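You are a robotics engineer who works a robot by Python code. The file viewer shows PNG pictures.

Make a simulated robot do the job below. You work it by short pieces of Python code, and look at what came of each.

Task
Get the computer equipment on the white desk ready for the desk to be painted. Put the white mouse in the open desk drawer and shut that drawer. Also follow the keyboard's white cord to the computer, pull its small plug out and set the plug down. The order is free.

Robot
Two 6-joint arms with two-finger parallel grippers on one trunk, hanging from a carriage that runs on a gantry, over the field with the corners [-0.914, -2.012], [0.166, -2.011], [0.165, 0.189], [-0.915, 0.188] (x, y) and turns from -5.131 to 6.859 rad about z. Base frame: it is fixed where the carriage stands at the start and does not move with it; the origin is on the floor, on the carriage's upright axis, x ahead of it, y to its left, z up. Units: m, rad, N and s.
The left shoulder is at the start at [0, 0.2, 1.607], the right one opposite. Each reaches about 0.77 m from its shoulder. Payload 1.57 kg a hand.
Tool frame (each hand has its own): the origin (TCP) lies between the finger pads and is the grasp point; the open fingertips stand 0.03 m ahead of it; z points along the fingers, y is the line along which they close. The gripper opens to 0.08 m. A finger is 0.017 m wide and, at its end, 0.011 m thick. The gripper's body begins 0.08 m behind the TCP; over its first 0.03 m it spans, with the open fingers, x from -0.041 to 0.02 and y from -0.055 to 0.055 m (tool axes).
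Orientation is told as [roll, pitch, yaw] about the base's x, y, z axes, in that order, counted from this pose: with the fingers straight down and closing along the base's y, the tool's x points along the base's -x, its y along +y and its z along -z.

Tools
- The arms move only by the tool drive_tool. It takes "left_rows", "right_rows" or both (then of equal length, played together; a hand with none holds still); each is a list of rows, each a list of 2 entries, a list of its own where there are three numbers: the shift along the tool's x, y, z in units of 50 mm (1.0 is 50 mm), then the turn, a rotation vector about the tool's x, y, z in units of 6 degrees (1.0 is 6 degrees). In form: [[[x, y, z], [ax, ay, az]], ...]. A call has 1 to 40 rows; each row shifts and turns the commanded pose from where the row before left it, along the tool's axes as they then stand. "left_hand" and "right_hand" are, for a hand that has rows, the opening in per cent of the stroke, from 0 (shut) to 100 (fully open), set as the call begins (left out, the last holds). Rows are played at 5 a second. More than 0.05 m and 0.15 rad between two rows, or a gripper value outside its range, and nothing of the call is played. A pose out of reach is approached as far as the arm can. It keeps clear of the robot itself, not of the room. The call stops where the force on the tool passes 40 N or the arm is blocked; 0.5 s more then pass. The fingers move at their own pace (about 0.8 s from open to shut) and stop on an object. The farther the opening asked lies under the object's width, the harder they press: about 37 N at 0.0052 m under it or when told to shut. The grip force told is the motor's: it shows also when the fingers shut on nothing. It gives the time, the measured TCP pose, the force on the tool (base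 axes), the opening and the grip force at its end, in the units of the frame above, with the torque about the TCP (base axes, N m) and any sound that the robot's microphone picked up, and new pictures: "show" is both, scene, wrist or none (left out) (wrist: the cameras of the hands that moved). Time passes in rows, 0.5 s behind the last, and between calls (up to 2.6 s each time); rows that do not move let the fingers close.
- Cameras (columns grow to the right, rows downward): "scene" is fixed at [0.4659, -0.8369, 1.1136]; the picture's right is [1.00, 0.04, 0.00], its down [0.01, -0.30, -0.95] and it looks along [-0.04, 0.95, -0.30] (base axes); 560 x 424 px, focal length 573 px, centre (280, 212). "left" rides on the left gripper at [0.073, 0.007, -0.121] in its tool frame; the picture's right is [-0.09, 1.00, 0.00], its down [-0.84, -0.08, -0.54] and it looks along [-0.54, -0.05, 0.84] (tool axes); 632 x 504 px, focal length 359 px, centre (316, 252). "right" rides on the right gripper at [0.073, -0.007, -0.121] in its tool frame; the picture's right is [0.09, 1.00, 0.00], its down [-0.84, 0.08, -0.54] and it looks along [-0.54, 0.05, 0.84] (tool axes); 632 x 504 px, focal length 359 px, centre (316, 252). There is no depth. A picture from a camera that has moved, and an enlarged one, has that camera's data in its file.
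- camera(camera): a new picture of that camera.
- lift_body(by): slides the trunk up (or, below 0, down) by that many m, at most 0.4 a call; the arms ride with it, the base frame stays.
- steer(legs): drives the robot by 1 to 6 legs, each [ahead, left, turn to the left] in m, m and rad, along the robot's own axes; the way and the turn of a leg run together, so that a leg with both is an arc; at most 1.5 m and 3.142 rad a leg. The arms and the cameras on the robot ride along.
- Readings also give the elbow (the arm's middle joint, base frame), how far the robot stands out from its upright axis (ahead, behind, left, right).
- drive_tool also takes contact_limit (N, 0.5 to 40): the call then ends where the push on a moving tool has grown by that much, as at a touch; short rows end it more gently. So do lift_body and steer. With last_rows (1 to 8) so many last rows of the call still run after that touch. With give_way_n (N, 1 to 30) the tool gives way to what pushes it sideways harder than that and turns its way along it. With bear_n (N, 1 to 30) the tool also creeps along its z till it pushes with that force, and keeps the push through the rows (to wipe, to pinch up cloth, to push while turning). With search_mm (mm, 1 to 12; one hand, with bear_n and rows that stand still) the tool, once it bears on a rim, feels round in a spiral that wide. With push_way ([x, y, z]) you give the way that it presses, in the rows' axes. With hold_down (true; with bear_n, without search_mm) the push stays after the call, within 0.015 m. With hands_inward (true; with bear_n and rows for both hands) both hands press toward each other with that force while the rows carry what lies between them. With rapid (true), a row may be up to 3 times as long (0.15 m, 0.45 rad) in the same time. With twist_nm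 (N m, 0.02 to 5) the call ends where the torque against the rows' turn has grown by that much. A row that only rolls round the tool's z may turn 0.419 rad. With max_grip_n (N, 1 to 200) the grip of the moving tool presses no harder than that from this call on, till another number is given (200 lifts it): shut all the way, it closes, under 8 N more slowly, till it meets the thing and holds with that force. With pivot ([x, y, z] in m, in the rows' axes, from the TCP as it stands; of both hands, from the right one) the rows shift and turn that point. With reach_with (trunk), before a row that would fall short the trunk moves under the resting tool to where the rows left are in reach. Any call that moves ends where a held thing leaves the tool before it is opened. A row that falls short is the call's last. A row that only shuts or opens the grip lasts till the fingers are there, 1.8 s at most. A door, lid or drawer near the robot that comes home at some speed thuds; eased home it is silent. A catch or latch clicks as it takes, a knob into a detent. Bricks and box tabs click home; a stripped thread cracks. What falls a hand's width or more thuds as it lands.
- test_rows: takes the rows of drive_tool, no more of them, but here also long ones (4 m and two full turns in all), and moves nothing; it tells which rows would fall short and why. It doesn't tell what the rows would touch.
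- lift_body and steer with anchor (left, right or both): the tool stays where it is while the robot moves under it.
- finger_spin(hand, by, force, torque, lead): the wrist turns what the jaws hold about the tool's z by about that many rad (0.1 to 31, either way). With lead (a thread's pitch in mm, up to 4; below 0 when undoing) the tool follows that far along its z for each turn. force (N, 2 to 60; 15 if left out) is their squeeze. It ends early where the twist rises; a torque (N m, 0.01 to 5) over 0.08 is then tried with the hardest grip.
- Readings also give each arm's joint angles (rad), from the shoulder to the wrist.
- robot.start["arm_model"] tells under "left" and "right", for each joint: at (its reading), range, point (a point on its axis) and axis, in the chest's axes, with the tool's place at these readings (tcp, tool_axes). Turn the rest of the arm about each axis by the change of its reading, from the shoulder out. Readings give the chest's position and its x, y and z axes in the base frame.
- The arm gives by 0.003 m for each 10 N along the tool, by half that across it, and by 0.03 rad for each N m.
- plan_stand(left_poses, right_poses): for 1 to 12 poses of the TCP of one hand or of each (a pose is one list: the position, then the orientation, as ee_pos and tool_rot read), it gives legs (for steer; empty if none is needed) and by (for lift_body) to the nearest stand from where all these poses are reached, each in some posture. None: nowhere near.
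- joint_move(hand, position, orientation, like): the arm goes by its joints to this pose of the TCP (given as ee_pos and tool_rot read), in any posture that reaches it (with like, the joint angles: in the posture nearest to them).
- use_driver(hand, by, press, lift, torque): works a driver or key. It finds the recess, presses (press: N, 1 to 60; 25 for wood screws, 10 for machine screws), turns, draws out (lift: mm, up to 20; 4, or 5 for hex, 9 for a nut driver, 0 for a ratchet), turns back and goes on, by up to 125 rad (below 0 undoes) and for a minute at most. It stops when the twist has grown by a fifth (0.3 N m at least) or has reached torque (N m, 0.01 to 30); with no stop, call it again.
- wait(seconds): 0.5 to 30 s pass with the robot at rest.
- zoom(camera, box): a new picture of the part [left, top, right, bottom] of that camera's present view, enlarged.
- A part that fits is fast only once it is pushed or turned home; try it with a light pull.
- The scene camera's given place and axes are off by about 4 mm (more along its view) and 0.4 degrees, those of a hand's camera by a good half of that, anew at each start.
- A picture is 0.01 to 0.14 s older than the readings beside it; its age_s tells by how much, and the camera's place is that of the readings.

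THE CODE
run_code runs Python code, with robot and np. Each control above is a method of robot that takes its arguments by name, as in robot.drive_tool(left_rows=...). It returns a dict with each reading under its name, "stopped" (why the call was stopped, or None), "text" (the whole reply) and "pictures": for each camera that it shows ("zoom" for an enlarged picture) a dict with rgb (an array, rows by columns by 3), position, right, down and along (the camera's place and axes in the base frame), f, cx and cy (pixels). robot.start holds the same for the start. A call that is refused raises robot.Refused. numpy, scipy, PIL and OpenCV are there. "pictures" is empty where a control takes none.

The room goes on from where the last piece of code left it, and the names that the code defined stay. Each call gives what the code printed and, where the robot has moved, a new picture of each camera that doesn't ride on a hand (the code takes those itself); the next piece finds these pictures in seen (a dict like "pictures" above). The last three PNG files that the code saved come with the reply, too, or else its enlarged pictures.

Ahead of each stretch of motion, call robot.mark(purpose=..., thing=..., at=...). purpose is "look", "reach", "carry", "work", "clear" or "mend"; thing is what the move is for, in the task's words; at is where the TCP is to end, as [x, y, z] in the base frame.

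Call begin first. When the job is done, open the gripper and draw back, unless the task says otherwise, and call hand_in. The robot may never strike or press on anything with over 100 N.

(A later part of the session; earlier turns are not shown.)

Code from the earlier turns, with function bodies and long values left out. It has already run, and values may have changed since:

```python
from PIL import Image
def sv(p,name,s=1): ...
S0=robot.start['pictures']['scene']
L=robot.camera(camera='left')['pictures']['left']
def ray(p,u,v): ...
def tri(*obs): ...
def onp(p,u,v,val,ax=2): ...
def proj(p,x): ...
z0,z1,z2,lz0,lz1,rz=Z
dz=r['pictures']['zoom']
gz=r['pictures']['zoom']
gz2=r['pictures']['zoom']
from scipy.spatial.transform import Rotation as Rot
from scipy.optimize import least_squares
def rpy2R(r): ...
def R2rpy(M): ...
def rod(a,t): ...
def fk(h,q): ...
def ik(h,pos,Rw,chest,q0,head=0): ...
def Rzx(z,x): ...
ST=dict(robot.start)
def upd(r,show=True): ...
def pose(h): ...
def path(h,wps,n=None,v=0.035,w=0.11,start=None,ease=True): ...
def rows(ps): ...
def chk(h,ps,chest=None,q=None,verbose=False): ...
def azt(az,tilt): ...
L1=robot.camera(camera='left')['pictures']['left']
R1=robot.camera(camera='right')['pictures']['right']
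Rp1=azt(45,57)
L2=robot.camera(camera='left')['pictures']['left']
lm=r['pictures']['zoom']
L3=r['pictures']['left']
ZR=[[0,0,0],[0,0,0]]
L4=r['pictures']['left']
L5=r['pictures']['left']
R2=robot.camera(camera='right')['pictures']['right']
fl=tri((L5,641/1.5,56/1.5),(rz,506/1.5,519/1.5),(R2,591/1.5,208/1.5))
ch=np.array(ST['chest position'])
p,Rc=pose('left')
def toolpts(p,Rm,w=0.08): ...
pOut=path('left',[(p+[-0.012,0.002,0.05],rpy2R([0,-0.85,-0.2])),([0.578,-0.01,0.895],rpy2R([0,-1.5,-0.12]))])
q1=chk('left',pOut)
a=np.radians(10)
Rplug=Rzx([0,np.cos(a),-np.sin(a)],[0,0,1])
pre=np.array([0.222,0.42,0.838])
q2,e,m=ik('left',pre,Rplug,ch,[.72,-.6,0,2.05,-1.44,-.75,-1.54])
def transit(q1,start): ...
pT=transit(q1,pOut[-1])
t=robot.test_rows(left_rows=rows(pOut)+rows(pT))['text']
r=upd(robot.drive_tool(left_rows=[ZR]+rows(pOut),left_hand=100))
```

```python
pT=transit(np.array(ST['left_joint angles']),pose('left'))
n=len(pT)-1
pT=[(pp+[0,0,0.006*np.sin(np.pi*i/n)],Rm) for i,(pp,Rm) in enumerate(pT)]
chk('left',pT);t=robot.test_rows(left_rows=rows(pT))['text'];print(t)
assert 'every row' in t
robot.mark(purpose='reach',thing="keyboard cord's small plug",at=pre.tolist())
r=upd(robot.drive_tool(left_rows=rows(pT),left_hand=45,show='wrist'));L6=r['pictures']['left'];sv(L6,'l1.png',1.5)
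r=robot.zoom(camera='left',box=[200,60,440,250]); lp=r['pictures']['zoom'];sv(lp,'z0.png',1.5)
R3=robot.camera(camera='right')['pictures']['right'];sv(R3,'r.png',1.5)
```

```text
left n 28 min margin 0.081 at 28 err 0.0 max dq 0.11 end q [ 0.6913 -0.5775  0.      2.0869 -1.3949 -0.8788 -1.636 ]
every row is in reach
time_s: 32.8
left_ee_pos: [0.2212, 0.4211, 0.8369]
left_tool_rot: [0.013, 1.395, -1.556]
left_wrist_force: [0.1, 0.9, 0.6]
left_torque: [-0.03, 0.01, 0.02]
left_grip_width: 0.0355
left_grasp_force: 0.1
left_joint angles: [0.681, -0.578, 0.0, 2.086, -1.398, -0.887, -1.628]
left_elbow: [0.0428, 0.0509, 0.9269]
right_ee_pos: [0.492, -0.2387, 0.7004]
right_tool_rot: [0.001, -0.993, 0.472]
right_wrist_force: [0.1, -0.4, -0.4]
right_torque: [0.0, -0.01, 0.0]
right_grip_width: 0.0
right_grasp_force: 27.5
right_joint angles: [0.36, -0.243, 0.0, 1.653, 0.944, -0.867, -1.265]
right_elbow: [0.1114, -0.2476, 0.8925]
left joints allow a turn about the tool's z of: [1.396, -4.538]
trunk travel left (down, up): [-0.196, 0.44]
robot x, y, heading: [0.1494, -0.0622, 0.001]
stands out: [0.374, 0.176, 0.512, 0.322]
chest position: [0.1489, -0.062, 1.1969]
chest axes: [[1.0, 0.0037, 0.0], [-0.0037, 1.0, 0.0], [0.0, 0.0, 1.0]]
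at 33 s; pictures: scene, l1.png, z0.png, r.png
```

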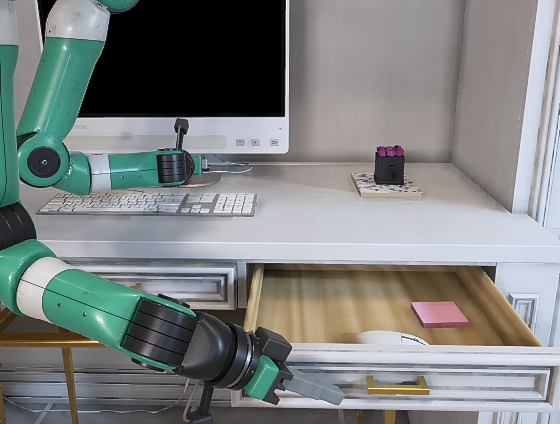

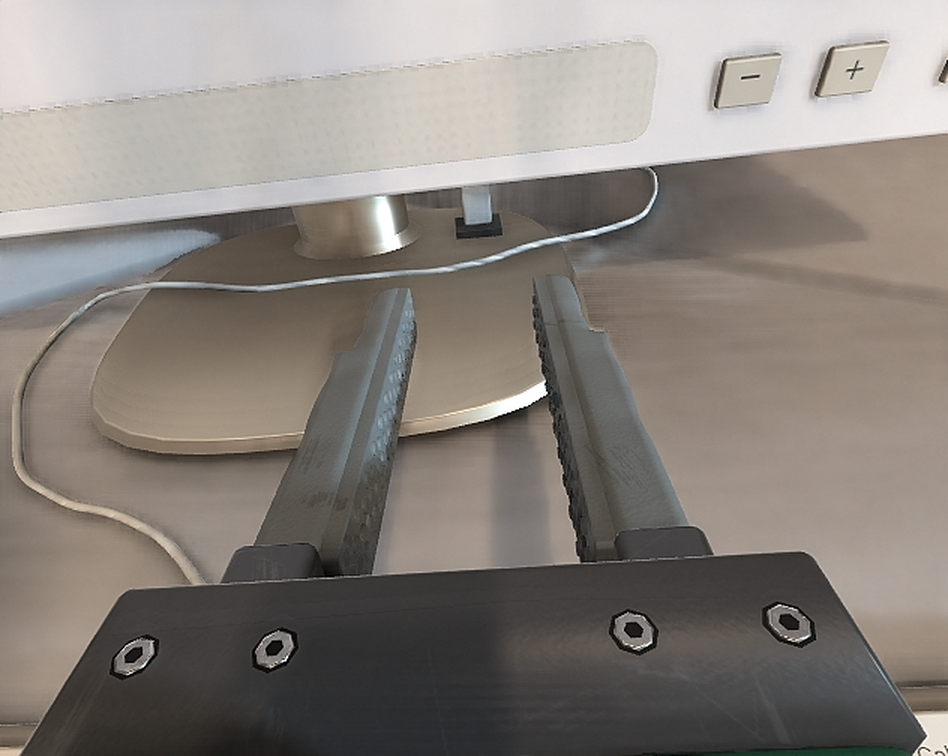

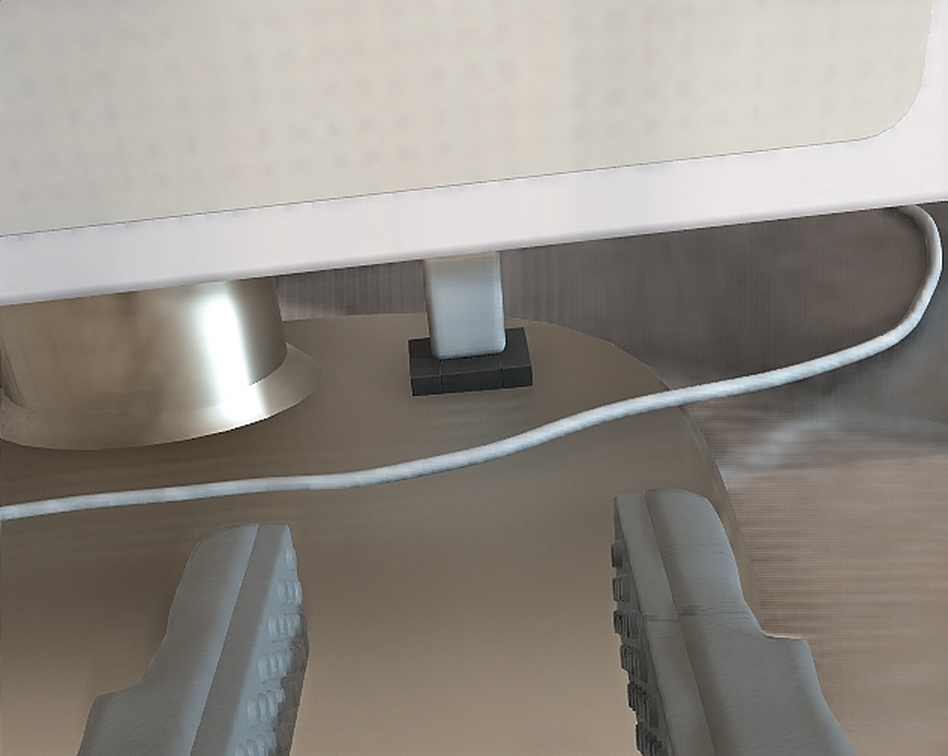

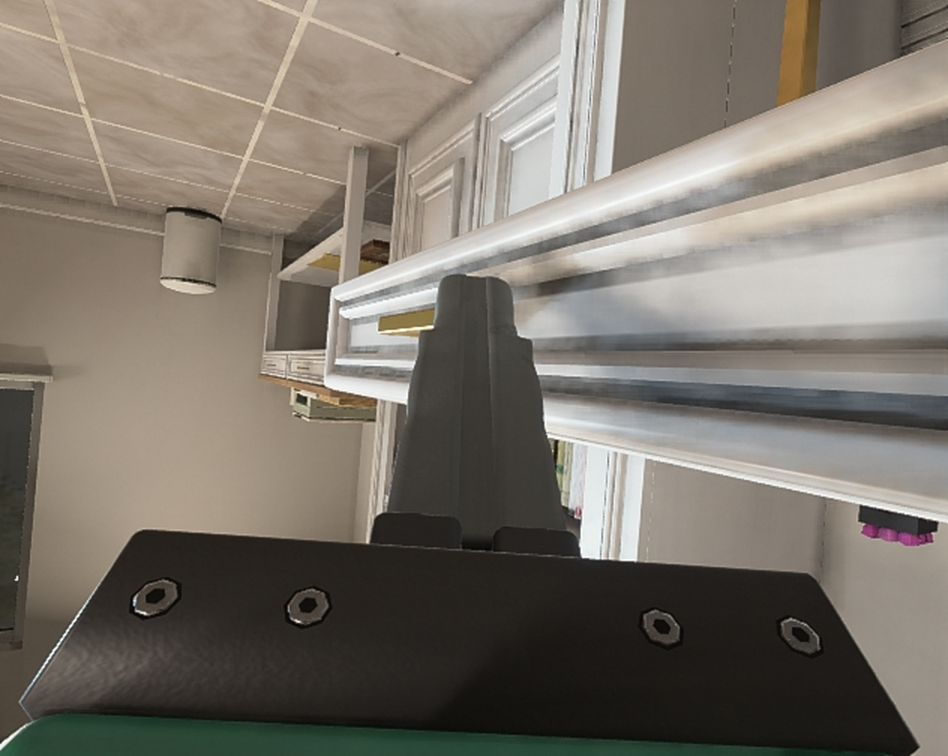

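```python
p,Rc=pose('right');t0=p+0.03*Rc[:,2];print(t0)
steps=np.array([.007,.008,.008,.009,.012,.017,.021,.023,.023,.023,.023,.023,.021,.018,.015,.011,.007,.004]);steps*= (0.044-t0[1])/steps.sum()
s=np.r_[0,np.cumsum(steps)];rv=Rot.from_matrix(Rp1@Rc.T).as_rotvec()
pP=[]
for si in s:
    f=min(1,si/0.2);Rm=Rot.from_rotvec(rv*f).as_matrix()@Rc;pP.append((t0+[0,si,0]-0.03*Rm[:,2],Rm))
chk('right',pP);t=robot.test_rows(right_rows=rows(pP))['text'];print(t);assert 'every row' in t
robot.mark(purpose='work',thing='open desk drawer',at=(pP[-1][0]+[0,0.022,0]).tolist())
r=upd(robot.drive_tool(right_rows=rows(pP)),False);print(r['stopped'],ST['right_ee_pos'],ST['right_wrist_force'],[l for l in r['text'].split('\n') if 'sound' in l or 'heard' in l])
assert not r['stopped']
p,Rc=pose('right')
r=upd(robot.drive_tool(right_rows=rows(path('right',[(p+[0,0.045,0],Rc)],n=15,ease=False)),contact_limit=9,show='wrist'));sv(r['pictures']['right'],'r.png',1.5)
r=robot.zoom(camera='scene',box=[180,230,520,370]);sv(r['pictures']['zoom'],'z1.png',2)
```

```text
[ 0.5144 -0.2272  0.684 ]
right n 18 min margin 0.102 at 0 err 0.0 max dq 0.11 end q [-0.6237  0.0132  0.      1.3925  0.3227 -0.4369 -0.3822]
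every row is in reach
None [0.4997, 0.0253, 0.7012] [2.4, -2.2, -1.0] []
time_s: 40.8
left_ee_pos: [0.2235, 0.4183, 0.8365]
left_tool_rot: [0.024, 1.397, -1.546]
left_wrist_force: [0.5, -0.3, -0.2]
left_torque: [0.0, -0.01, 0.02]
left_grip_width: 0.0355
left_grasp_force: 0.0
left_joint angles: [0.677, -0.578, 0.0, 2.086, -1.398, -0.89, -1.627]
left_elbow: [0.0436, 0.0518, 0.9245]
right_ee_pos: [0.4976, 0.0652, 0.7019]
right_tool_rot: [-0.009, -0.992, 0.783]
right_wrist_force: [2.0, -8.3, 1.7]
right_torque: [-0.05, 0.0, -0.17]
right_grip_width: 0.0
right_grasp_force: 27.7
right_joint angles: [-0.74, 0.098, 0.0, 1.299, 0.063, -0.407, -0.079]
right_elbow: [0.1958, -0.2198, 0.8978]
right joints allow a turn about the tool's z of: [3.142, -2.793]
trunk travel left (down, up): [-0.196, 0.44]
robot x, y, heading: [0.1494, -0.0622, 0.001]
stands out: [0.377, 0.175, 0.51, 0.29]
chest position: [0.1501, -0.0626, 1.1974]
chest axes: [[1.0, 0.0038, 0.0005], [-0.0038, 1.0, -0.0014], [-0.0005, 0.0014, 1.0]]
heard: thud
stopped in row 15 (right hand): the force on the tool changed by as much as was asked; the commanded pose now lies on the row's line, as far along as the tool got
at 41 s; pictures: scene, r.png, z1.png
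```

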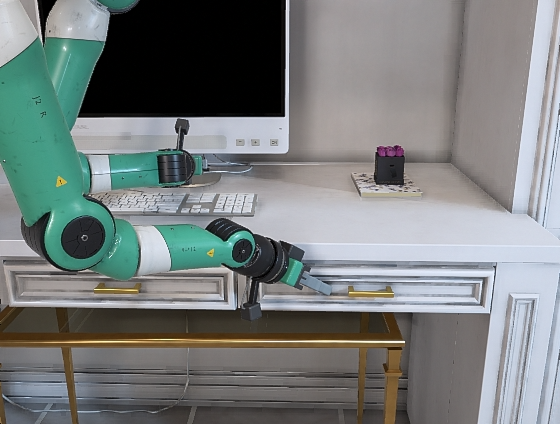

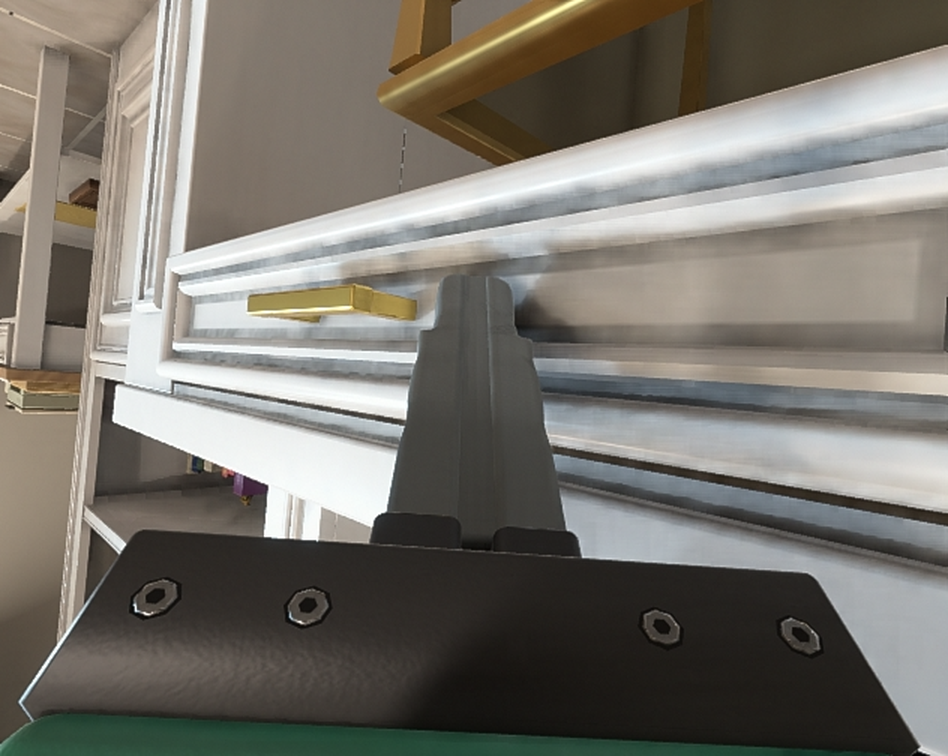

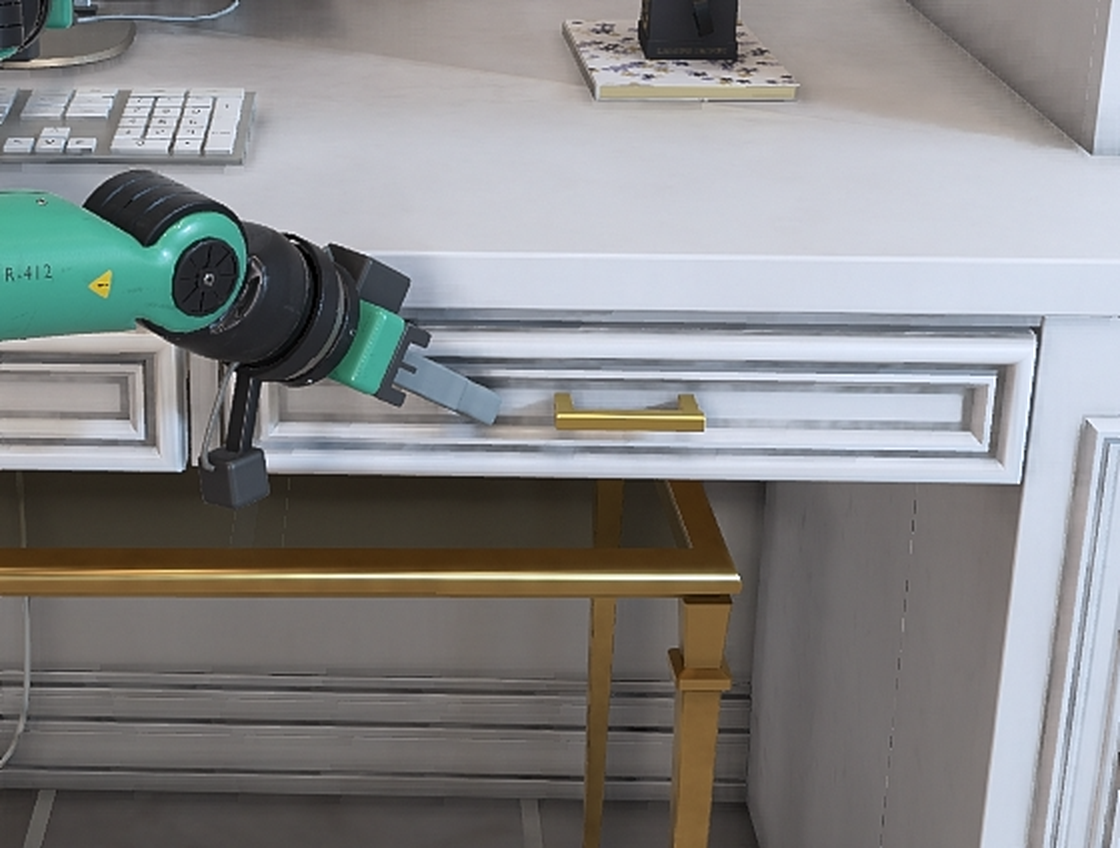

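```python
def zp(box):
    l,t,r_,b=box;w=max(r_-l,(b-t)*560/424);s=560/w;cx=(l+r_)/2;cy=(t+b)/2
    return dict(S0,f=S0['f']*s,cx=280+(280-cx)*s,cy=212+(212-cy)*s)
mg=zp([360,160,460,235])
O={ # name: [(picture, camera, u, v)]
'sockFLb':[(lp,'L',412/1.5,396/1.5),(z1,'S',222/1.5,374/1.5)],
'sockFRb':[(lp,'L',532/1.5,386/1.5),(z1,'S',318/1.5,376/1.5)],
'sockFLt':[(lp,'L',411/1.5,376/1.5),(z1,'S',222/1.5,358/1.5)],
'sockBLt':[(lp,'L',408/1.5,339/1.5),(z1,'S',229/1.5,345/1.5)],
'sockBRt':[(lp,'L',524/1.5,327/1.5),(z1,'S',323/1.5,346/1.5)],
'plugFb':[(lp,'L',470/1.5,357/1.5),(z1,'S',272/1.5,351/1.5)],
'minus':[(L6,'L',751/1.5,77/1.5),(z1,'S',608/1.5,100/1.5)],
'plus':[(L6,'L',854/1.5,70/1.5),(z1,'S',752/1.5,105/1.5)],
'wheel':[(L2,'L',530/1.5,148/1.5),(z2,'S',622/1.5,443/1.5),(lz0,'L',511/1.5,572/1.5)],
'notch':[(lm,'L',400/1.5,130/1.5),(lz0,'L',479/1.5,387/1.5),(z2,'S',328/1.5,474/1.5),(L3,'L',449/1.5,254/1.5)],
'deskc':[(L2,'L',287/1.5,247/1.5),(L,'L',436/1.5,437/1.5),(L1,'L',466/1.5,487/1.5),(L3,'L',160/1.5,448/1.5)],
'wallc':[(L2,'L',491/1.5,219/1.5),(L,'L',552/1.5,424/1.5),(L1,'L',615/1.5,471/1.5),(S0,'S',1024/2,427/2),(L3,'L',425/1.5,428/1.5)],
'bookFR':[(L2,'L',701/1.5,127/1.5),(L1,'L',771/1.5,420/1.5),(z2,'S',615/1.5,406/1.5),(L4,'L',705/1.5,361/1.5)],
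'bookFL':[(L1,'L',833/1.5,330/1.5),(z2,'S',177/1.5,438/1.5)],
'padFL':[(dz,'S',668/2,514/2),(rz,'R',505/1.5,527/1.5),(lz1,'L',761/1.5,551/1.5),(L5,'L',643/1.5,72/1.5)],
'padFR':[(dz,'S',819/2,512/2),(rz,'R',500/1.5,605/1.5),(lz1,'L',804/1.5,620/1.5),(L5,'L',652/1.5,173/1.5),(R2,'R',590/1.5,216/1.5)],
'kbFR':[(z0,'S',760/1.5,516/1.5),(L,'L',525/1.5,150/1.5),(L1,'L',719/1.5,33/1.5)],
}
# known fingertip points
K=[(gz,'S',481/2,816/2,np.array([0.3921,-0.0652-0.049,1.0032]))]
Rm=rpy2R([0.001,-0.699,0.145]);K.append((mg,'S',455/1.5,439/1.5,np.array([0.6696,0.2917,0.8013])+Rm@[0,-0.0295-0.008,0.03]))
Rm=rpy2R([0,-0.501,0]);K.append((gz2,'S',831/2,742/2,np.array([0.2289,0.1987,1.0331])+Rm@[0,-0.047,0.03]))
def corr(p,c):
    B=np.c_[p['right'],p['down'],p['along']];B2=B@Rot.from_rotvec(c[3:]).as_matrix()
    return dict(p,position=p['position']+B@c[:3],right=B2[:,0],down=B2[:,1],along=B2[:,2])
names=list(O);X0=np.array([tri(*[(p,u,v) for p,c,u,v in O[n]])[0] for n in names])
def res(x):
    C=dict(S=x[:6],L=x[6:12],R=x[12:18]);X=x[18:].reshape(-1,3);out=[x[:6]/[.004,.004,.008,.007,.007,.007],x[6:18]/([.0025]*3+[.004]*3+[.0025]*3+[.004]*3)]
    ob=[(p,c,u,v,X[i]) for i,n in enumerate(names) for p,c,u,v in O[n]]+K
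    for p,c,u,v,P in ob:
        pc=corr(p,C[c]);z=(P-pc['position'])@pc['along'];out.append((proj(pc,P)-[u,v])/p['f']*z/np.hypot(0.0007,0.6*z/p['f']))
    return np.concatenate(out)
s=least_squares(res,np.r_[np.zeros(18),X0.ravel()]);print(s.x[:18].reshape(3,6),np.sqrt(np.mean(s.fun**2)))
cov=np.sqrt(np.diag(np.linalg.inv(s.jac.T@s.jac)))[18:].reshape(-1,3)
CS,CL,CR=s.x[:6],s.x[6:12],s.x[12:18];PT=dict(zip(names,s.x[18:].reshape(-1,3)))
for i,n in enumerate(names): print(n,PT[n],cov[i])
z1c,lpc,L6c=corr(z1,CS),corr(lp,CL),corr(L6,CL)
for y in np.arange(0.51,0.56,0.01): print(round(y,2),'screen bottom',onp(z1c,270/1.5,213/1.5,y,1),onp(lpc,460/1.5,256/1.5,y,1))
yp=PT['plugFb'][1]
print('plug top',onp(z1c,270/1.5,267/1.5,yp,1),'L',onp(lpc,432/1.5,335/1.5,yp,1),'R',onp(lpc,505/1.5,328/1.5,yp,1),'relief top',onp(z1c,268/1.5,243/1.5,yp+.004,1))
print('neck right',onp(lpc,287/1.5,345/1.5,0.787),'cord',[onp(lpc,u/1.5,v/1.5,0.785) for u,v in[(350,481),(470,456),(600,413),(780,376),(905,325),(933,250),(905,209)]])
print('cord tri',tri((lpc,934/1.5,255/1.5),(z1c,717/1.5,337/1.5)))
```

```text
[[-0.0018  0.0024 -0.004   0.008   0.0033 -0.0001]
 [-0.0002  0.0019 -0.0002 -0.002  -0.0058 -0.0023]
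 [-0.0004  0.0023  0.0034 -0.0022  0.0001 -0.0011]] 0.6708522194104941
sockFLb [0.2071 0.59   0.7793] [0.0013 0.0045 0.002 ]
sockFRb [0.2332 0.5914 0.7786] [0.0012 0.0041 0.0019]
sockFLt [0.2073 0.5904 0.7838] [0.0013 0.0046 0.0021]
sockBLt [0.2062 0.6086 0.7834] [0.0014 0.005  0.0021]
sockBRt [0.2323 0.61   0.783 ] [0.0012 0.0045 0.002 ]
plugFb [0.2202 0.5949 0.7848] [0.0013 0.0045 0.002 ]
minus [0.3224 0.5209 0.8687] [0.001  0.0025 0.0009]
plus [0.3593 0.5234 0.867 ] [0.001  0.0021 0.0008]
wheel [0.7193 0.2978 0.7939] [0.0011 0.0013 0.0008]
notch [0.6337 0.2839 0.7895] [0.0009 0.0012 0.0007]
deskc [0.928  0.0874 0.7689] [0.0035 0.0018 0.0014]
wallc [0.8941 0.2741 0.7708] [0.0017 0.0013 0.0009]
bookFR [0.7373 0.3896 0.7825] [0.0012 0.0016 0.0008]
bookFL [0.601  0.3826 0.772 ] [0.0011 0.002  0.0009]
padFL [0.6693 0.0061 0.665 ] [0.001  0.0012 0.001 ]
padFR [0.7452 0.0127 0.6642] [0.0011 0.0012 0.001 ]
kbFR [0.3773 0.2327 0.7749] [0.0008 0.0014 0.0009]
0.51 screen bottom [0.2356 0.51   0.8406] [0.2225 0.51   0.8435]
0.52 screen bottom [0.2339 0.52   0.8385] [0.2222 0.52   0.8392]
0.53 screen bottom [0.2322 0.53   0.8365] [0.2219 0.53   0.8349]
0.54 screen bottom [0.2305 0.54   0.8345] [0.2216 0.54   0.8307]
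0.55 screen bottom [0.2288 0.55   0.8325] [0.2213 0.55   0.8264]
0.56 screen bottom [0.2271 0.56   0.8305] [0.221  0.56   0.8221]
plug top [0.2206 0.5949 0.8084] L [0.2125 0.5949 0.7906] R [0.2281 0.5949 0.7907] relief top [0.2197 0.5989 0.8143]
neck right [0.1799 0.6036 0.787 ] cord [array([0.1963, 0.5481, 0.785 ]), array([0.2196, 0.5536, 0.785 ]), array([0.2458, 0.5658, 0.785 ]), array([0.283 , 0.5745, 0.785 ]), array([0.312 , 0.5915, 0.785 ]), array([0.3265, 0.6264, 0.785 ]), array([0.3259, 0.6502, 0.785 ])]
cord tri (array([0.3369, 0.6541, 0.7739]), [0.003, 0.003])
at 41 s; pictures: none, as the robot has not moved
```

```python
p,Rc=pose('right')
pB=path('right',[([0.485,-0.05,0.715],Rc)],n=6);chk('right',pB)
robot.mark(purpose='clear',thing='desk drawer',at=pB[-1][0].tolist())
r=upd(robot.drive_tool(right_rows=rows(pB)),False);print(r['stopped'],ST['right_ee_pos'],ST['right_wrist_force'],ST['left_ee_pos'],ST['left_tool_rot'])
gzc=corr(gz,CS)
for n,u,v,y in [('tip',481,818,-.114),('holder front',465,294,-.12),('holder L',404,265,-.12),('holder R',524,265,-.12),('rail front',385,228,-.11),('box front',640,228,-.085),('box side',697,130,-.085),('box back',640,36,-.085),('finger L',427,500,-.12),('finger R',518,500,-.12)]:
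    print(n,onp(gzc,u/2,v/2,y,1)-[0.3921,-0.0652,1.0332])
z0c=corr(z0,CS)
def curve(pa,ua,va,pb,poly):
    poly=np.array(poly,float)/1.5;best=None
    for i in range(len(poly)-1):
        for t in np.linspace(0,1,40):
            q=poly[i]*(1-t)+poly[i+1]*t;x,e=tri((pa,ua/1.5,va/1.5),(pb,*q))
            if best is None or e[0]<best[1][0]: best=(x,e)
    return best
cordS=[(0,395),(160,396),(260,391),(340,384),(410,380),(520,386),(610,385),(670,374),(705,355),(717,338)]
for u,v in [(200,491),(350,481),(470,456),(600,413),(780,376),(880,343)]: print('cord',curve(lpc,u,v,z1c,cordS))
rimS=[(116,348),(135,358),(200,365),(300,367),(400,366),(480,364),(540,356),(575,346),(592,332)]
for u,v in [(150,438),(230,441),(290,435),(420,421),(480,407),(530,390)]: print('rim top',curve(L6c,u,v,z0c,rimS))
print('neck base',curve(lpc,100,449,z0c,[(310,297),(340,300),(380,301),(420,300),(450,297)]))
r=robot.zoom(camera='scene',box=[180,230,520,370]);sv(r['pictures']['zoom'],'z1.png',2)
r=robot.zoom(camera='scene',box=[145,110,265,200]);sv(r['pictures']['zoom'],'z2.png',2)
Image.fromarray(z0['rgb'][170:270,60:420]).resize((1440,400),Image.LANCZOS).save('z3.png')
```

```text
right n 6 min margin 0.354 at 6 err 0.0 max dq 0.16 end q [-0.383  -0.1611  0.      1.6394  0.5901 -0.6058 -0.7291]
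None [0.4868, -0.0462, 0.7154] [-0.8, 0.2, 0.6] [0.2218, 0.4208, 0.8379] [0.02, 1.396, -1.546]
tip [ 0.0003 -0.0488 -0.0301]
holder front [-0.0003 -0.0548  0.0681]
holder L [-0.0116 -0.0548  0.0733]
holder R [ 0.0107 -0.0548  0.0733]
rail front [-0.0162 -0.0448  0.0799]
box front [ 0.0304 -0.0198  0.0799]
box side [ 0.0414 -0.0198  0.0979]
box back [ 0.0305 -0.0198  0.1149]
finger L [-0.0082 -0.0548  0.0308]
finger R [ 0.009  -0.0548  0.0308]
cord (array([0.1651, 0.5555, 0.7811]), [0.0001, 0.0001])
cord (array([0.1955, 0.5536, 0.7816]), [0.0001, 0.0001])
cord (array([0.2193, 0.5588, 0.7818]), [0.0001, 0.0001])
cord (array([0.2463, 0.5725, 0.7812]), [0.0, 0.0])
cord (array([0.2857, 0.5882, 0.7774]), [0.0001, 0.0001])
cord (array([0.3117, 0.6073, 0.7731]), [0.0, 0.0])
rim top (array([0.0871, 0.4524, 0.7783]), [0.0001, 0.0001])
rim top (array([0.1211, 0.4479, 0.7785]), [0.0001, 0.0001])
rim top (array([0.144 , 0.4495, 0.7779]), [0.0003, 0.0003])
rim top (array([0.1953, 0.4515, 0.7786]), [0.0002, 0.0002])
rim top (array([0.2181, 0.4572, 0.778 ]), [0.0002, 0.0002])
rim top (array([0.2384, 0.4644, 0.7784]), [0.0001, 0.0001])
neck base (array([0.1412, 0.5759, 0.7809]), [0.0, 0.0])
at 42 s; pictures: scene, z1.png, z2.png, z3.png
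```

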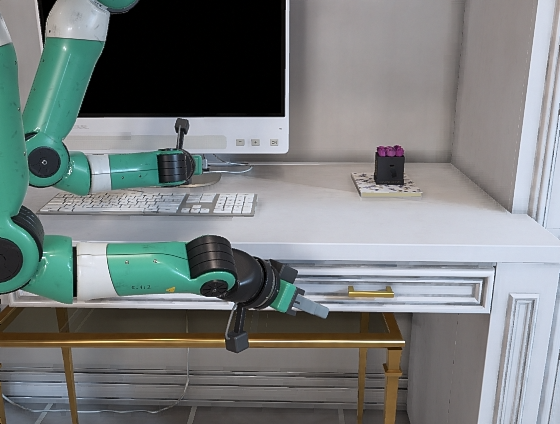

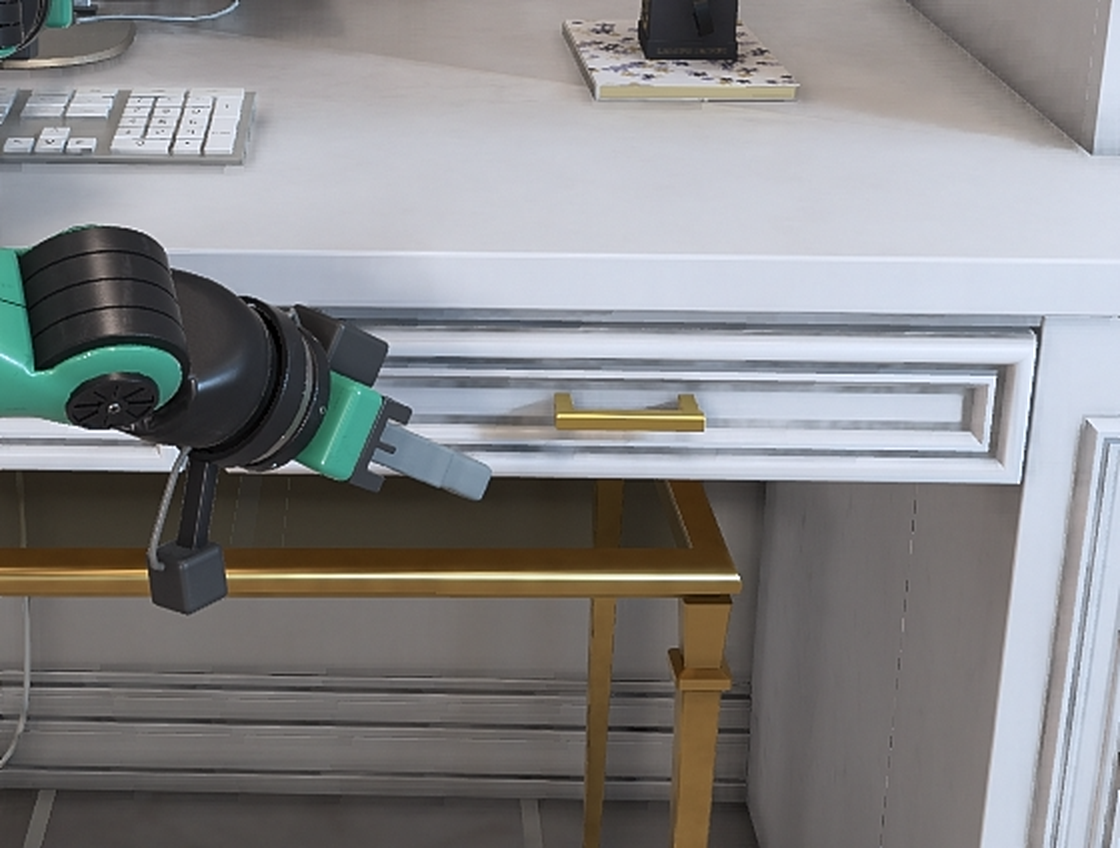

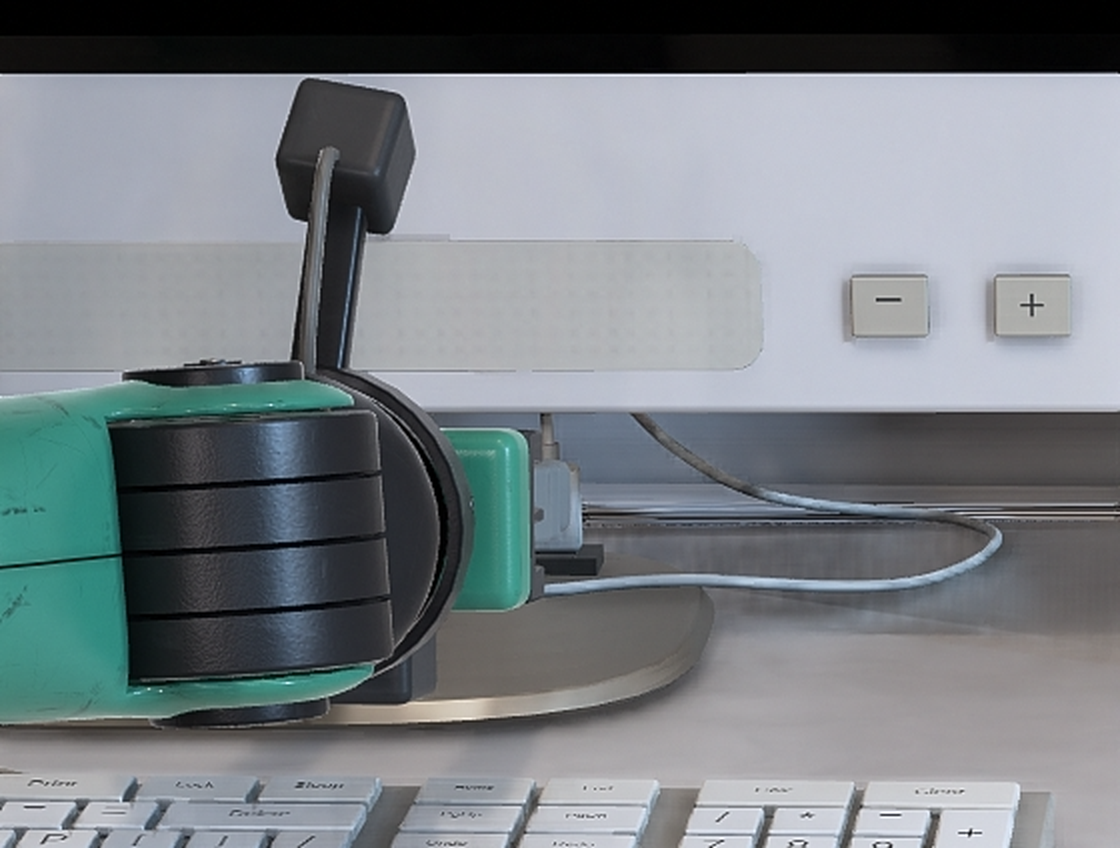

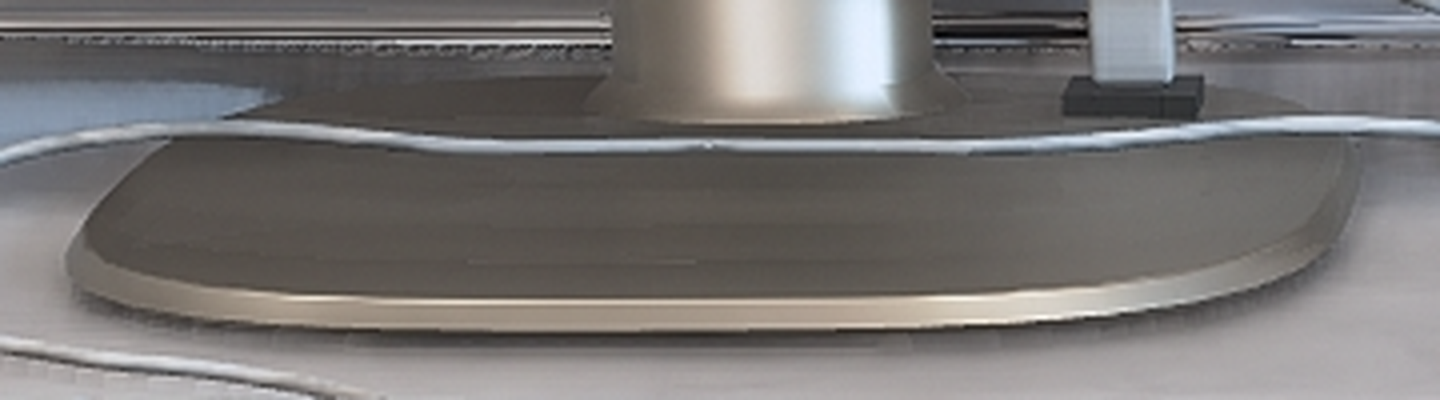

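```python
print('socket',[onp(lpc,u/1.5,v/1.5,0.7835) for u,v in[(411,376),(532,366),(524,327),(408,339)]],'screen',onp(L6c,0,238/1.5,.838),onp(L6c,947/1.5,134/1.5,.838))
def Rpl(deg,yaw=0):
    a=np.radians(deg);return rod([0,0,1],np.radians(yaw))@Rzx([0,np.cos(a),-np.sin(a)],[0,0,1])
robot.mark(purpose='reach',thing="keyboard cord's small plug",at=[0.2203,0.578,0.8033])
pA=path('left',[([0.2203,0.50,0.811],Rpl(14))],n=6);q=chk('left',pA)
chk('left',path('left',[([0.2203,0.578,0.8033],Rpl(14))],n=6,start=pA[-1]),q=q)
r=upd(robot.drive_tool(left_rows=rows(pA),right_rows=[ZR]*6,left_hand=40,right_hand=100,show='wrist'));L7=r['pictures']['left'];sv(L7,'l1.png',1.5)
r=robot.zoom(camera='left',box=[240,110,400,238]); lp2=r['pictures']['zoom'];sv(lp2,'z0.png',1.5)
r=robot.zoom(camera='scene',box=[145,110,265,200]);sz=r['pictures']['zoom'];sv(sz,'z2.png',2)
```

```text
socket [array([0.2073, 0.591 , 0.7835]), array([0.2333, 0.5908, 0.7835]), array([0.2324, 0.6093, 0.7835]), array([0.2063, 0.6085, 0.7835])] screen [0.0254 0.5149 0.838 ] [0.4094 0.531  0.838 ]
left n 6 min margin 0.079 at 0 err 0.0 max dq 0.11 end q [ 1.1128 -0.3591  0.      1.9268 -1.0612 -0.5127 -2.0226]
left n 6 min margin 0.447 at 0 err 0.0 max dq 0.06 end q [ 1.2614 -0.1192  0.      1.6941 -0.8754 -0.3937 -2.2286]
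time_s: 44.2
left_ee_pos: [0.2195, 0.4997, 0.8102]
left_tool_rot: [-0.006, 1.329, -1.578]
left_wrist_force: [0.4, -0.1, 0.9]
left_torque: [0.01, 0.04, -0.01]
left_grip_width: 0.0315
left_grasp_force: 0.1
left_joint angles: [1.107, -0.358, 0.0, 1.913, -1.084, -0.508, -1.998]
left_elbow: [0.1142, 0.0709, 0.9021]
right_ee_pos: [0.4865, -0.0459, 0.7134]
right_tool_rot: [0.002, -0.996, 0.782]
right_wrist_force: [0.4, 0.0, -0.3]
right_torque: [0.0, 0.02, 0.01]
right_grip_width: 0.08
right_grasp_force: 0.0
right_joint angles: [-0.377, -0.152, 0.0, 1.627, 0.614, -0.609, -0.75]
right_elbow: [0.1398, -0.2639, 0.8902]
left joints allow a turn about the tool's z of: [1.047, -4.887]
right joints allow a turn about the tool's z of: [3.665, -2.269]
trunk travel left (down, up): [-0.196, 0.44]
robot x, y, heading: [0.1493, -0.0622, 0.001]
stands out: [0.394, 0.094, 0.592, 0.282]
chest position: [0.1498, -0.0615, 1.1949]
chest axes: [[1.0, 0.0038, 0.0], [-0.0038, 1.0, 0.0], [0.0, 0.0, 1.0]]
at 44 s; pictures: scene, l1.png, z0.png, z2.png
```

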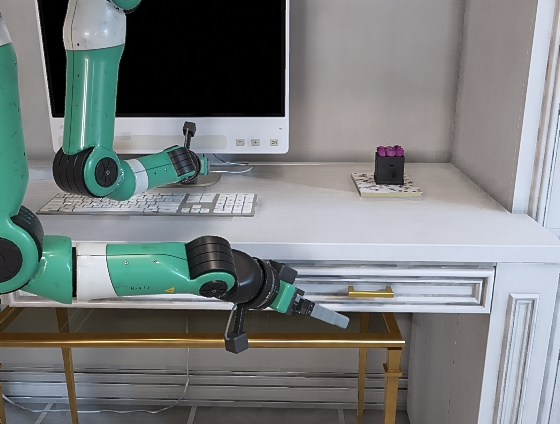

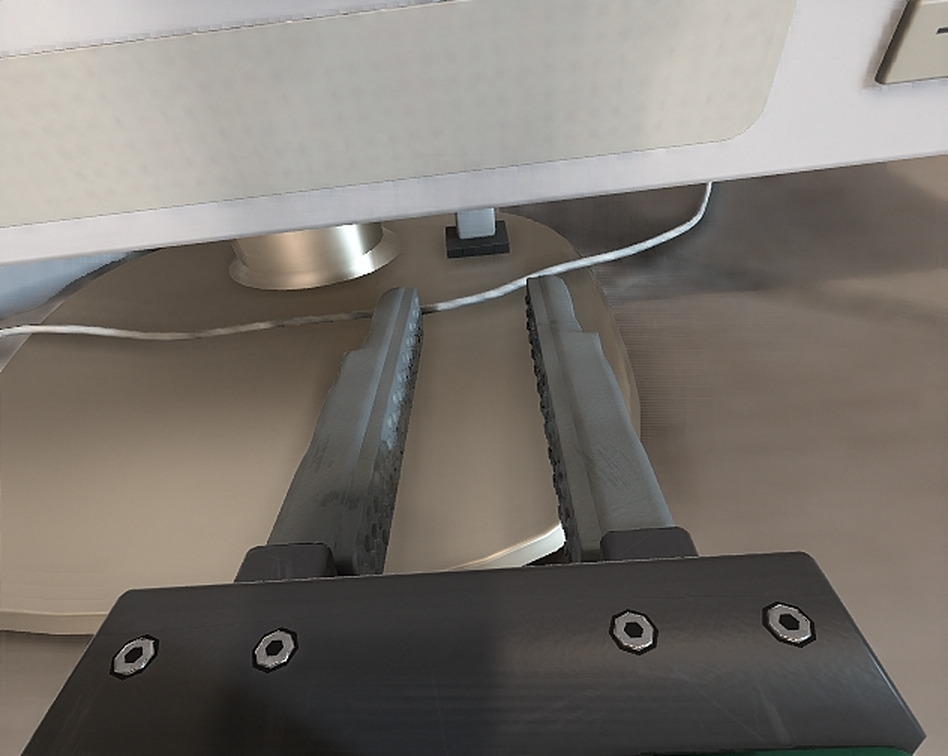

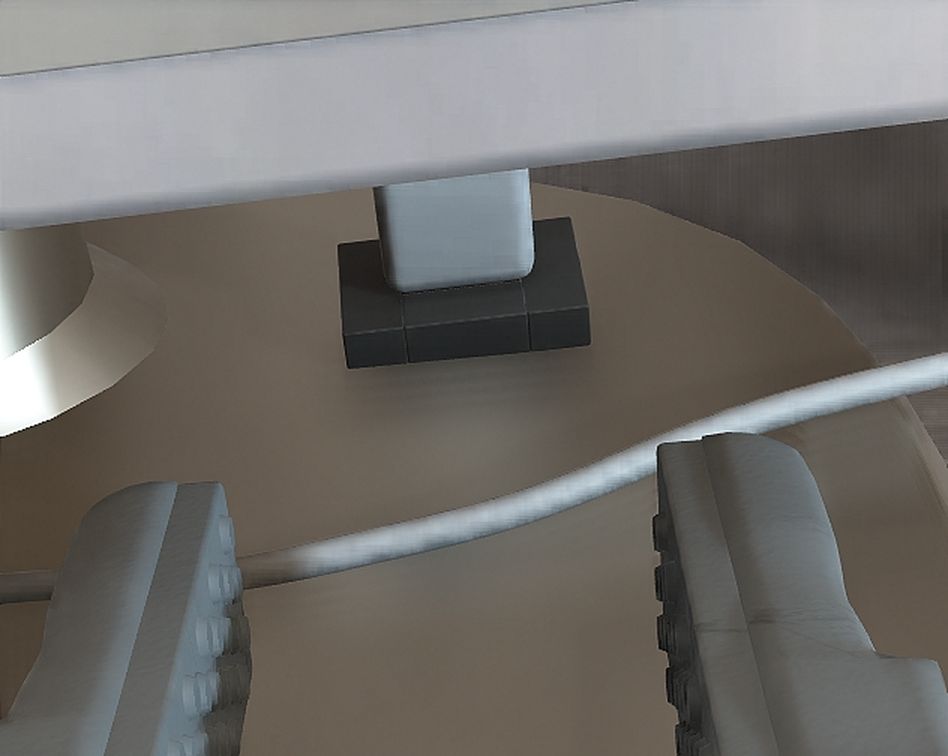

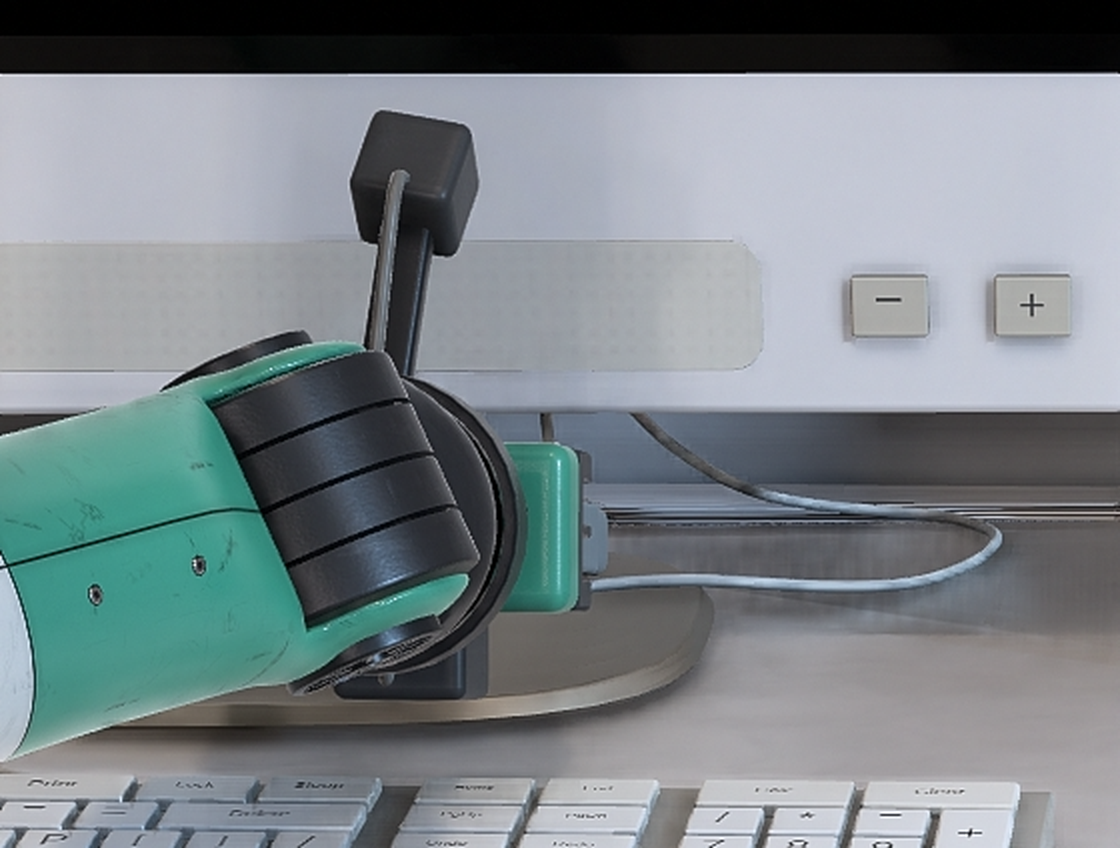

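```python
O['sockFLb'].append((lp2,'L',347/1.5,368/1.5));O['sockFRb'].append((lp2,'L',590/1.5,345/1.5));O['sockFLt'].append((lp2,'L',343/1.5,334/1.5))
O['sockBLt'].append((lp2,'L',337/1.5,244/1.5));O['sockBRt'].append((lp2,'L',570/1.5,217/1.5));O['plugFb'].append((lp2,'L',463/1.5,286/1.5))
O['sockFRt']=[(lp2,'L',589/1.5,306/1.5),(lp,'L',532/1.5,365/1.5),(z1,'S',317/1.5,359/1.5)]
p,Rc=pose('left')
K.append((lp2,'L',(221+657)/2/1.5,(482+444)/2/1.5,p+Rc@[0.0085,0,0.03]))
names=list(O);X0=np.array([tri(*[(p_,u,v) for p_,c,u,v in O[n]])[0] for n in names])
s=least_squares(res,np.r_[np.zeros(18),X0.ravel()]);print(s.x[:18].reshape(3,6),np.sqrt(np.mean(s.fun**2)),s.fun[-2:])
cov=np.sqrt(np.diag(np.linalg.inv(s.jac.T@s.jac)))[18:].reshape(-1,3)
CS,CL,CR=s.x[:6],s.x[6:12],s.x[12:18];PT=dict(zip(names,s.x[18:].reshape(-1,3)))
for i,n in enumerate(names):
    if n[:2] in('so','pl','mi'): print(n,PT[n],cov[i])
z1c,lpc,L6c,lp2c,L7c=corr(z1,CS),corr(lp,CL),corr(L6,CL),corr(lp2,CL),corr(L7,CL)
for y in np.arange(0.515,0.535,0.005): print(round(y,3),'screen bottom',onp(z1c,230/1.5,213/1.5,y,1),onp(lpc,460/1.5,256/1.5,y,1),onp(lp2c,455/1.5,177/1.5,y,1))
print('screen',onp(L7c,0,262/1.5,.838),onp(L7c,947/1.5,154/1.5,.838))
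print('socket',[onp(lp2c,u/1.5,v/1.5,0.7835) for u,v in[(343,334),(589,306),(570,217),(337,244)]])
print('plug top',onp(z1c,270/1.5,267/1.5,PT['plugFb'][1],1))
for u,v in [(350,481),(470,456),(600,413)]: print('cord',curve(lpc,u,v,z1c,cordS))
for u,v in [(350,553),(500,513),(620,470)]: print('cord',curve(lp2c,u,v,z1c,cordS))
```

```text
[[-0.0022  0.0029 -0.0039  0.0085  0.0036  0.0009]
 [ 0.      0.0013 -0.0001 -0.0024 -0.0058 -0.002 ]
 [-0.0003  0.0021  0.0034 -0.002   0.0003 -0.001 ]] 0.6353342378873731 [ 0.084  -1.0486]
sockFLb [0.2074 0.5897 0.7799] [0.0008 0.003  0.0016]
sockFRb [0.2335 0.5911 0.7791] [0.0007 0.0028 0.0015]
sockFLt [0.2077 0.5893 0.7846] [0.0008 0.0031 0.0016]
sockBLt [0.2066 0.6077 0.7841] [0.0008 0.0034 0.0017]
sockBRt [0.2326 0.6094 0.7836] [0.0007 0.0031 0.0016]
plugFb [0.2205 0.5949 0.7852] [0.0008 0.0031 0.0016]
minus [0.3226 0.5211 0.869 ] [0.0008 0.0023 0.0008]
plus [0.3595 0.5237 0.8673] [0.0008 0.0019 0.0008]
sockFRt [0.2336 0.5909 0.7841] [0.0007 0.0029 0.0015]
0.515 screen bottom [0.2245 0.515  0.8399] [0.2227 0.515  0.8418] [0.2233 0.515  0.8432]
0.52 screen bottom [0.2237 0.52   0.8389] [0.2226 0.52   0.8397] [0.2231 0.52   0.8404]
0.525 screen bottom [0.2228 0.525  0.8379] [0.2224 0.525  0.8375] [0.223  0.525  0.8375]
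0.53 screen bottom [0.2219 0.53   0.8369] [0.2223 0.53   0.8354] [0.2228 0.53   0.8347]
0.535 screen bottom [0.221  0.535  0.8359] [0.2221 0.535  0.8333] [0.2227 0.535  0.8319]
screen [0.0968 0.5206 0.838 ] [0.342  0.5296 0.838 ]
socket [array([0.2075, 0.5906, 0.7835]), array([0.2336, 0.5917, 0.7835]), array([0.2326, 0.6096, 0.7835]), array([0.2066, 0.6085, 0.7835])]
plug top [0.2209 0.5949 0.8089]
cord (array([0.1958, 0.5537, 0.7821]), [0.0001, 0.0001])
cord (array([0.2196, 0.5589, 0.7823]), [0.0001, 0.0001])
cord (array([0.2465, 0.5725, 0.7816]), [0.0001, 0.0001])
cord (array([0.2084, 0.5556, 0.7823]), [0.0002, 0.0002])
cord (array([0.2229, 0.5598, 0.7823]), [0.0001, 0.0001])
cord (array([0.2348, 0.5648, 0.7823]), [0.0, 0.0])
at 44 s; pictures: none, as the robot has not moved
```

```python
Rg=Rpl(14,2.3);plug=np.array([0.2203,0.5995,0.7987]);pg=plug-0.022*Rg[:,2];print(pg)
robot.mark(purpose='reach',thing="keyboard cord's small plug",at=pg.tolist())
pA=path('left',[(pg,Rg)],n=16,ease=False);chk('left',pA)
r=upd(robot.drive_tool(left_rows=rows(pA),contact_limit=4,show='wrist'));sv(r['pictures']['left'],'l0.png',1.5)
def rep():
    p,Rc=pose('left');t=(0.525-p[1])/Rc[1,2]
    print('grip pt',p+0.022*Rc[:,2],'pitch',np.degrees(np.arcsin(-Rc[2,2])).round(2),'yaw',np.degrees(np.arctan2(-Rc[0,2],Rc[1,2])).round(2),'roll',np.degrees(np.arcsin(Rc[2,1])).round(2),'body bottom',p+Rc@[-.041,0,-.08],'finger top at screen',(p+t*Rc[:,2])[2]+0.0087/Rc[2,0])
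rep()
if not r['stopped'] and np.linalg.norm(pose('left')[0]-pg)<0.003:
    r=upd(robot.drive_tool(left_rows=[ZR]*4,left_hand=0,max_grip_n=200,show='wrist'));sv(r['pictures']['left'],'l1.png',1.5);rep()
r=robot.zoom(camera='scene',box=[145,110,265,200]);sz=r['pictures']['zoom'];sv(sz,'z2.png',2)
```

```text
[0.2212 0.5782 0.804 ]
left n 16 min margin 0.456 at 0 err 0.0 max dq 0.02 end q [ 1.2227 -0.1078  0.      1.6859 -0.9749 -0.4587 -2.12  ]
time_s: 47.9
left_ee_pos: [0.2228, 0.577, 0.8046]
left_tool_rot: [-0.005, 1.322, -1.533]
left_wrist_force: [-0.5, 0.2, 0.2]
left_torque: [0.02, 0.03, 0.0]
left_grip_width: 0.0315
left_grasp_force: 0.1
left_joint angles: [1.208, -0.108, 0.0, 1.689, -0.976, -0.473, -2.119]
left_elbow: [0.1475, 0.1404, 0.8921]
right_ee_pos: [0.4866, -0.0457, 0.7134]
right_tool_rot: [0.002, -0.996, 0.782]
right_wrist_force: [0.2, -1.2, -0.1]
right_torque: [0.01, 0.0, -0.02]
right_grip_width: 0.08
right_grasp_force: 0.0
right_joint angles: [-0.377, -0.152, 0.0, 1.627, 0.614, -0.609, -0.75]
right_elbow: [0.1398, -0.2639, 0.8902]
left joints allow a turn about the tool's z of: [0.873, -5.061]
trunk travel left (down, up): [-0.196, 0.44]
robot x, y, heading: [0.1494, -0.0622, 0.001]
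stands out: [0.394, 0.094, 0.67, 0.282]
chest position: [0.1499, -0.0614, 1.1949]
chest axes: [[1.0, 0.0038, 0.0], [-0.0038, 1.0, 0.0], [0.0, 0.0, 1.0]]
grip pt [0.2219 0.5983 0.7992] pitch 14.25 yaw 2.46 roll -0.07 body bottom [0.2265 0.4894 0.7846] finger top at screen 0.826799537433446
time_s: 49.3
left_ee_pos: [0.2228, 0.577, 0.8046]
left_tool_rot: [-0.001, 1.321, -1.528]
left_wrist_force: [0.2, -0.7, 0.5]
left_mean force: [-0.13, 0.15, 0.1]
left_torque: [0.02, -0.04, 0.04]
left_grip_width: 0.0147
left_grasp_force: 37.4
left_joint angles: [1.208, -0.108, 0.0, 1.689, -0.977, -0.475, -2.115]
left_elbow: [0.1475, 0.1404, 0.8921]
right_ee_pos: [0.4865, -0.0457, 0.7134]
right_tool_rot: [0.002, -0.996, 0.782]
right_wrist_force: [-0.3, -0.1, 0.0]
right_mean force: [0.14, 0.11, 0.02]
right_torque: [0.04, 0.01, 0.05]
right_grip_width: 0.08
right_grasp_force: 0.0
right_joint angles: [-0.377, -0.152, 0.0, 1.627, 0.614, -0.609, -0.75]
right_elbow: [0.1398, -0.2639, 0.8902]
left joints allow a turn about the tool's z of: [0.873, -5.061]
trunk travel left (down, up): [-0.196, 0.44]
robot x, y, heading: [0.1494, -0.0622, 0.001]
stands out: [0.394, 0.094, 0.67, 0.281]
chest position: [0.1498, -0.0614, 1.1949]
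chest axes: [[1.0, 0.0038, 0.0], [-0.0038, 1.0, 0.0], [0.0, 0.0, 1.0]]
grip pt [0.2219 0.5983 0.7992] pitch 14.31 yaw 2.51 roll -0.01 body bottom [0.2266 0.4894 0.7846] finger top at screen 0.8268579170115988
at 49 s; pictures: scene, l0.png, l1.png, z2.png
```

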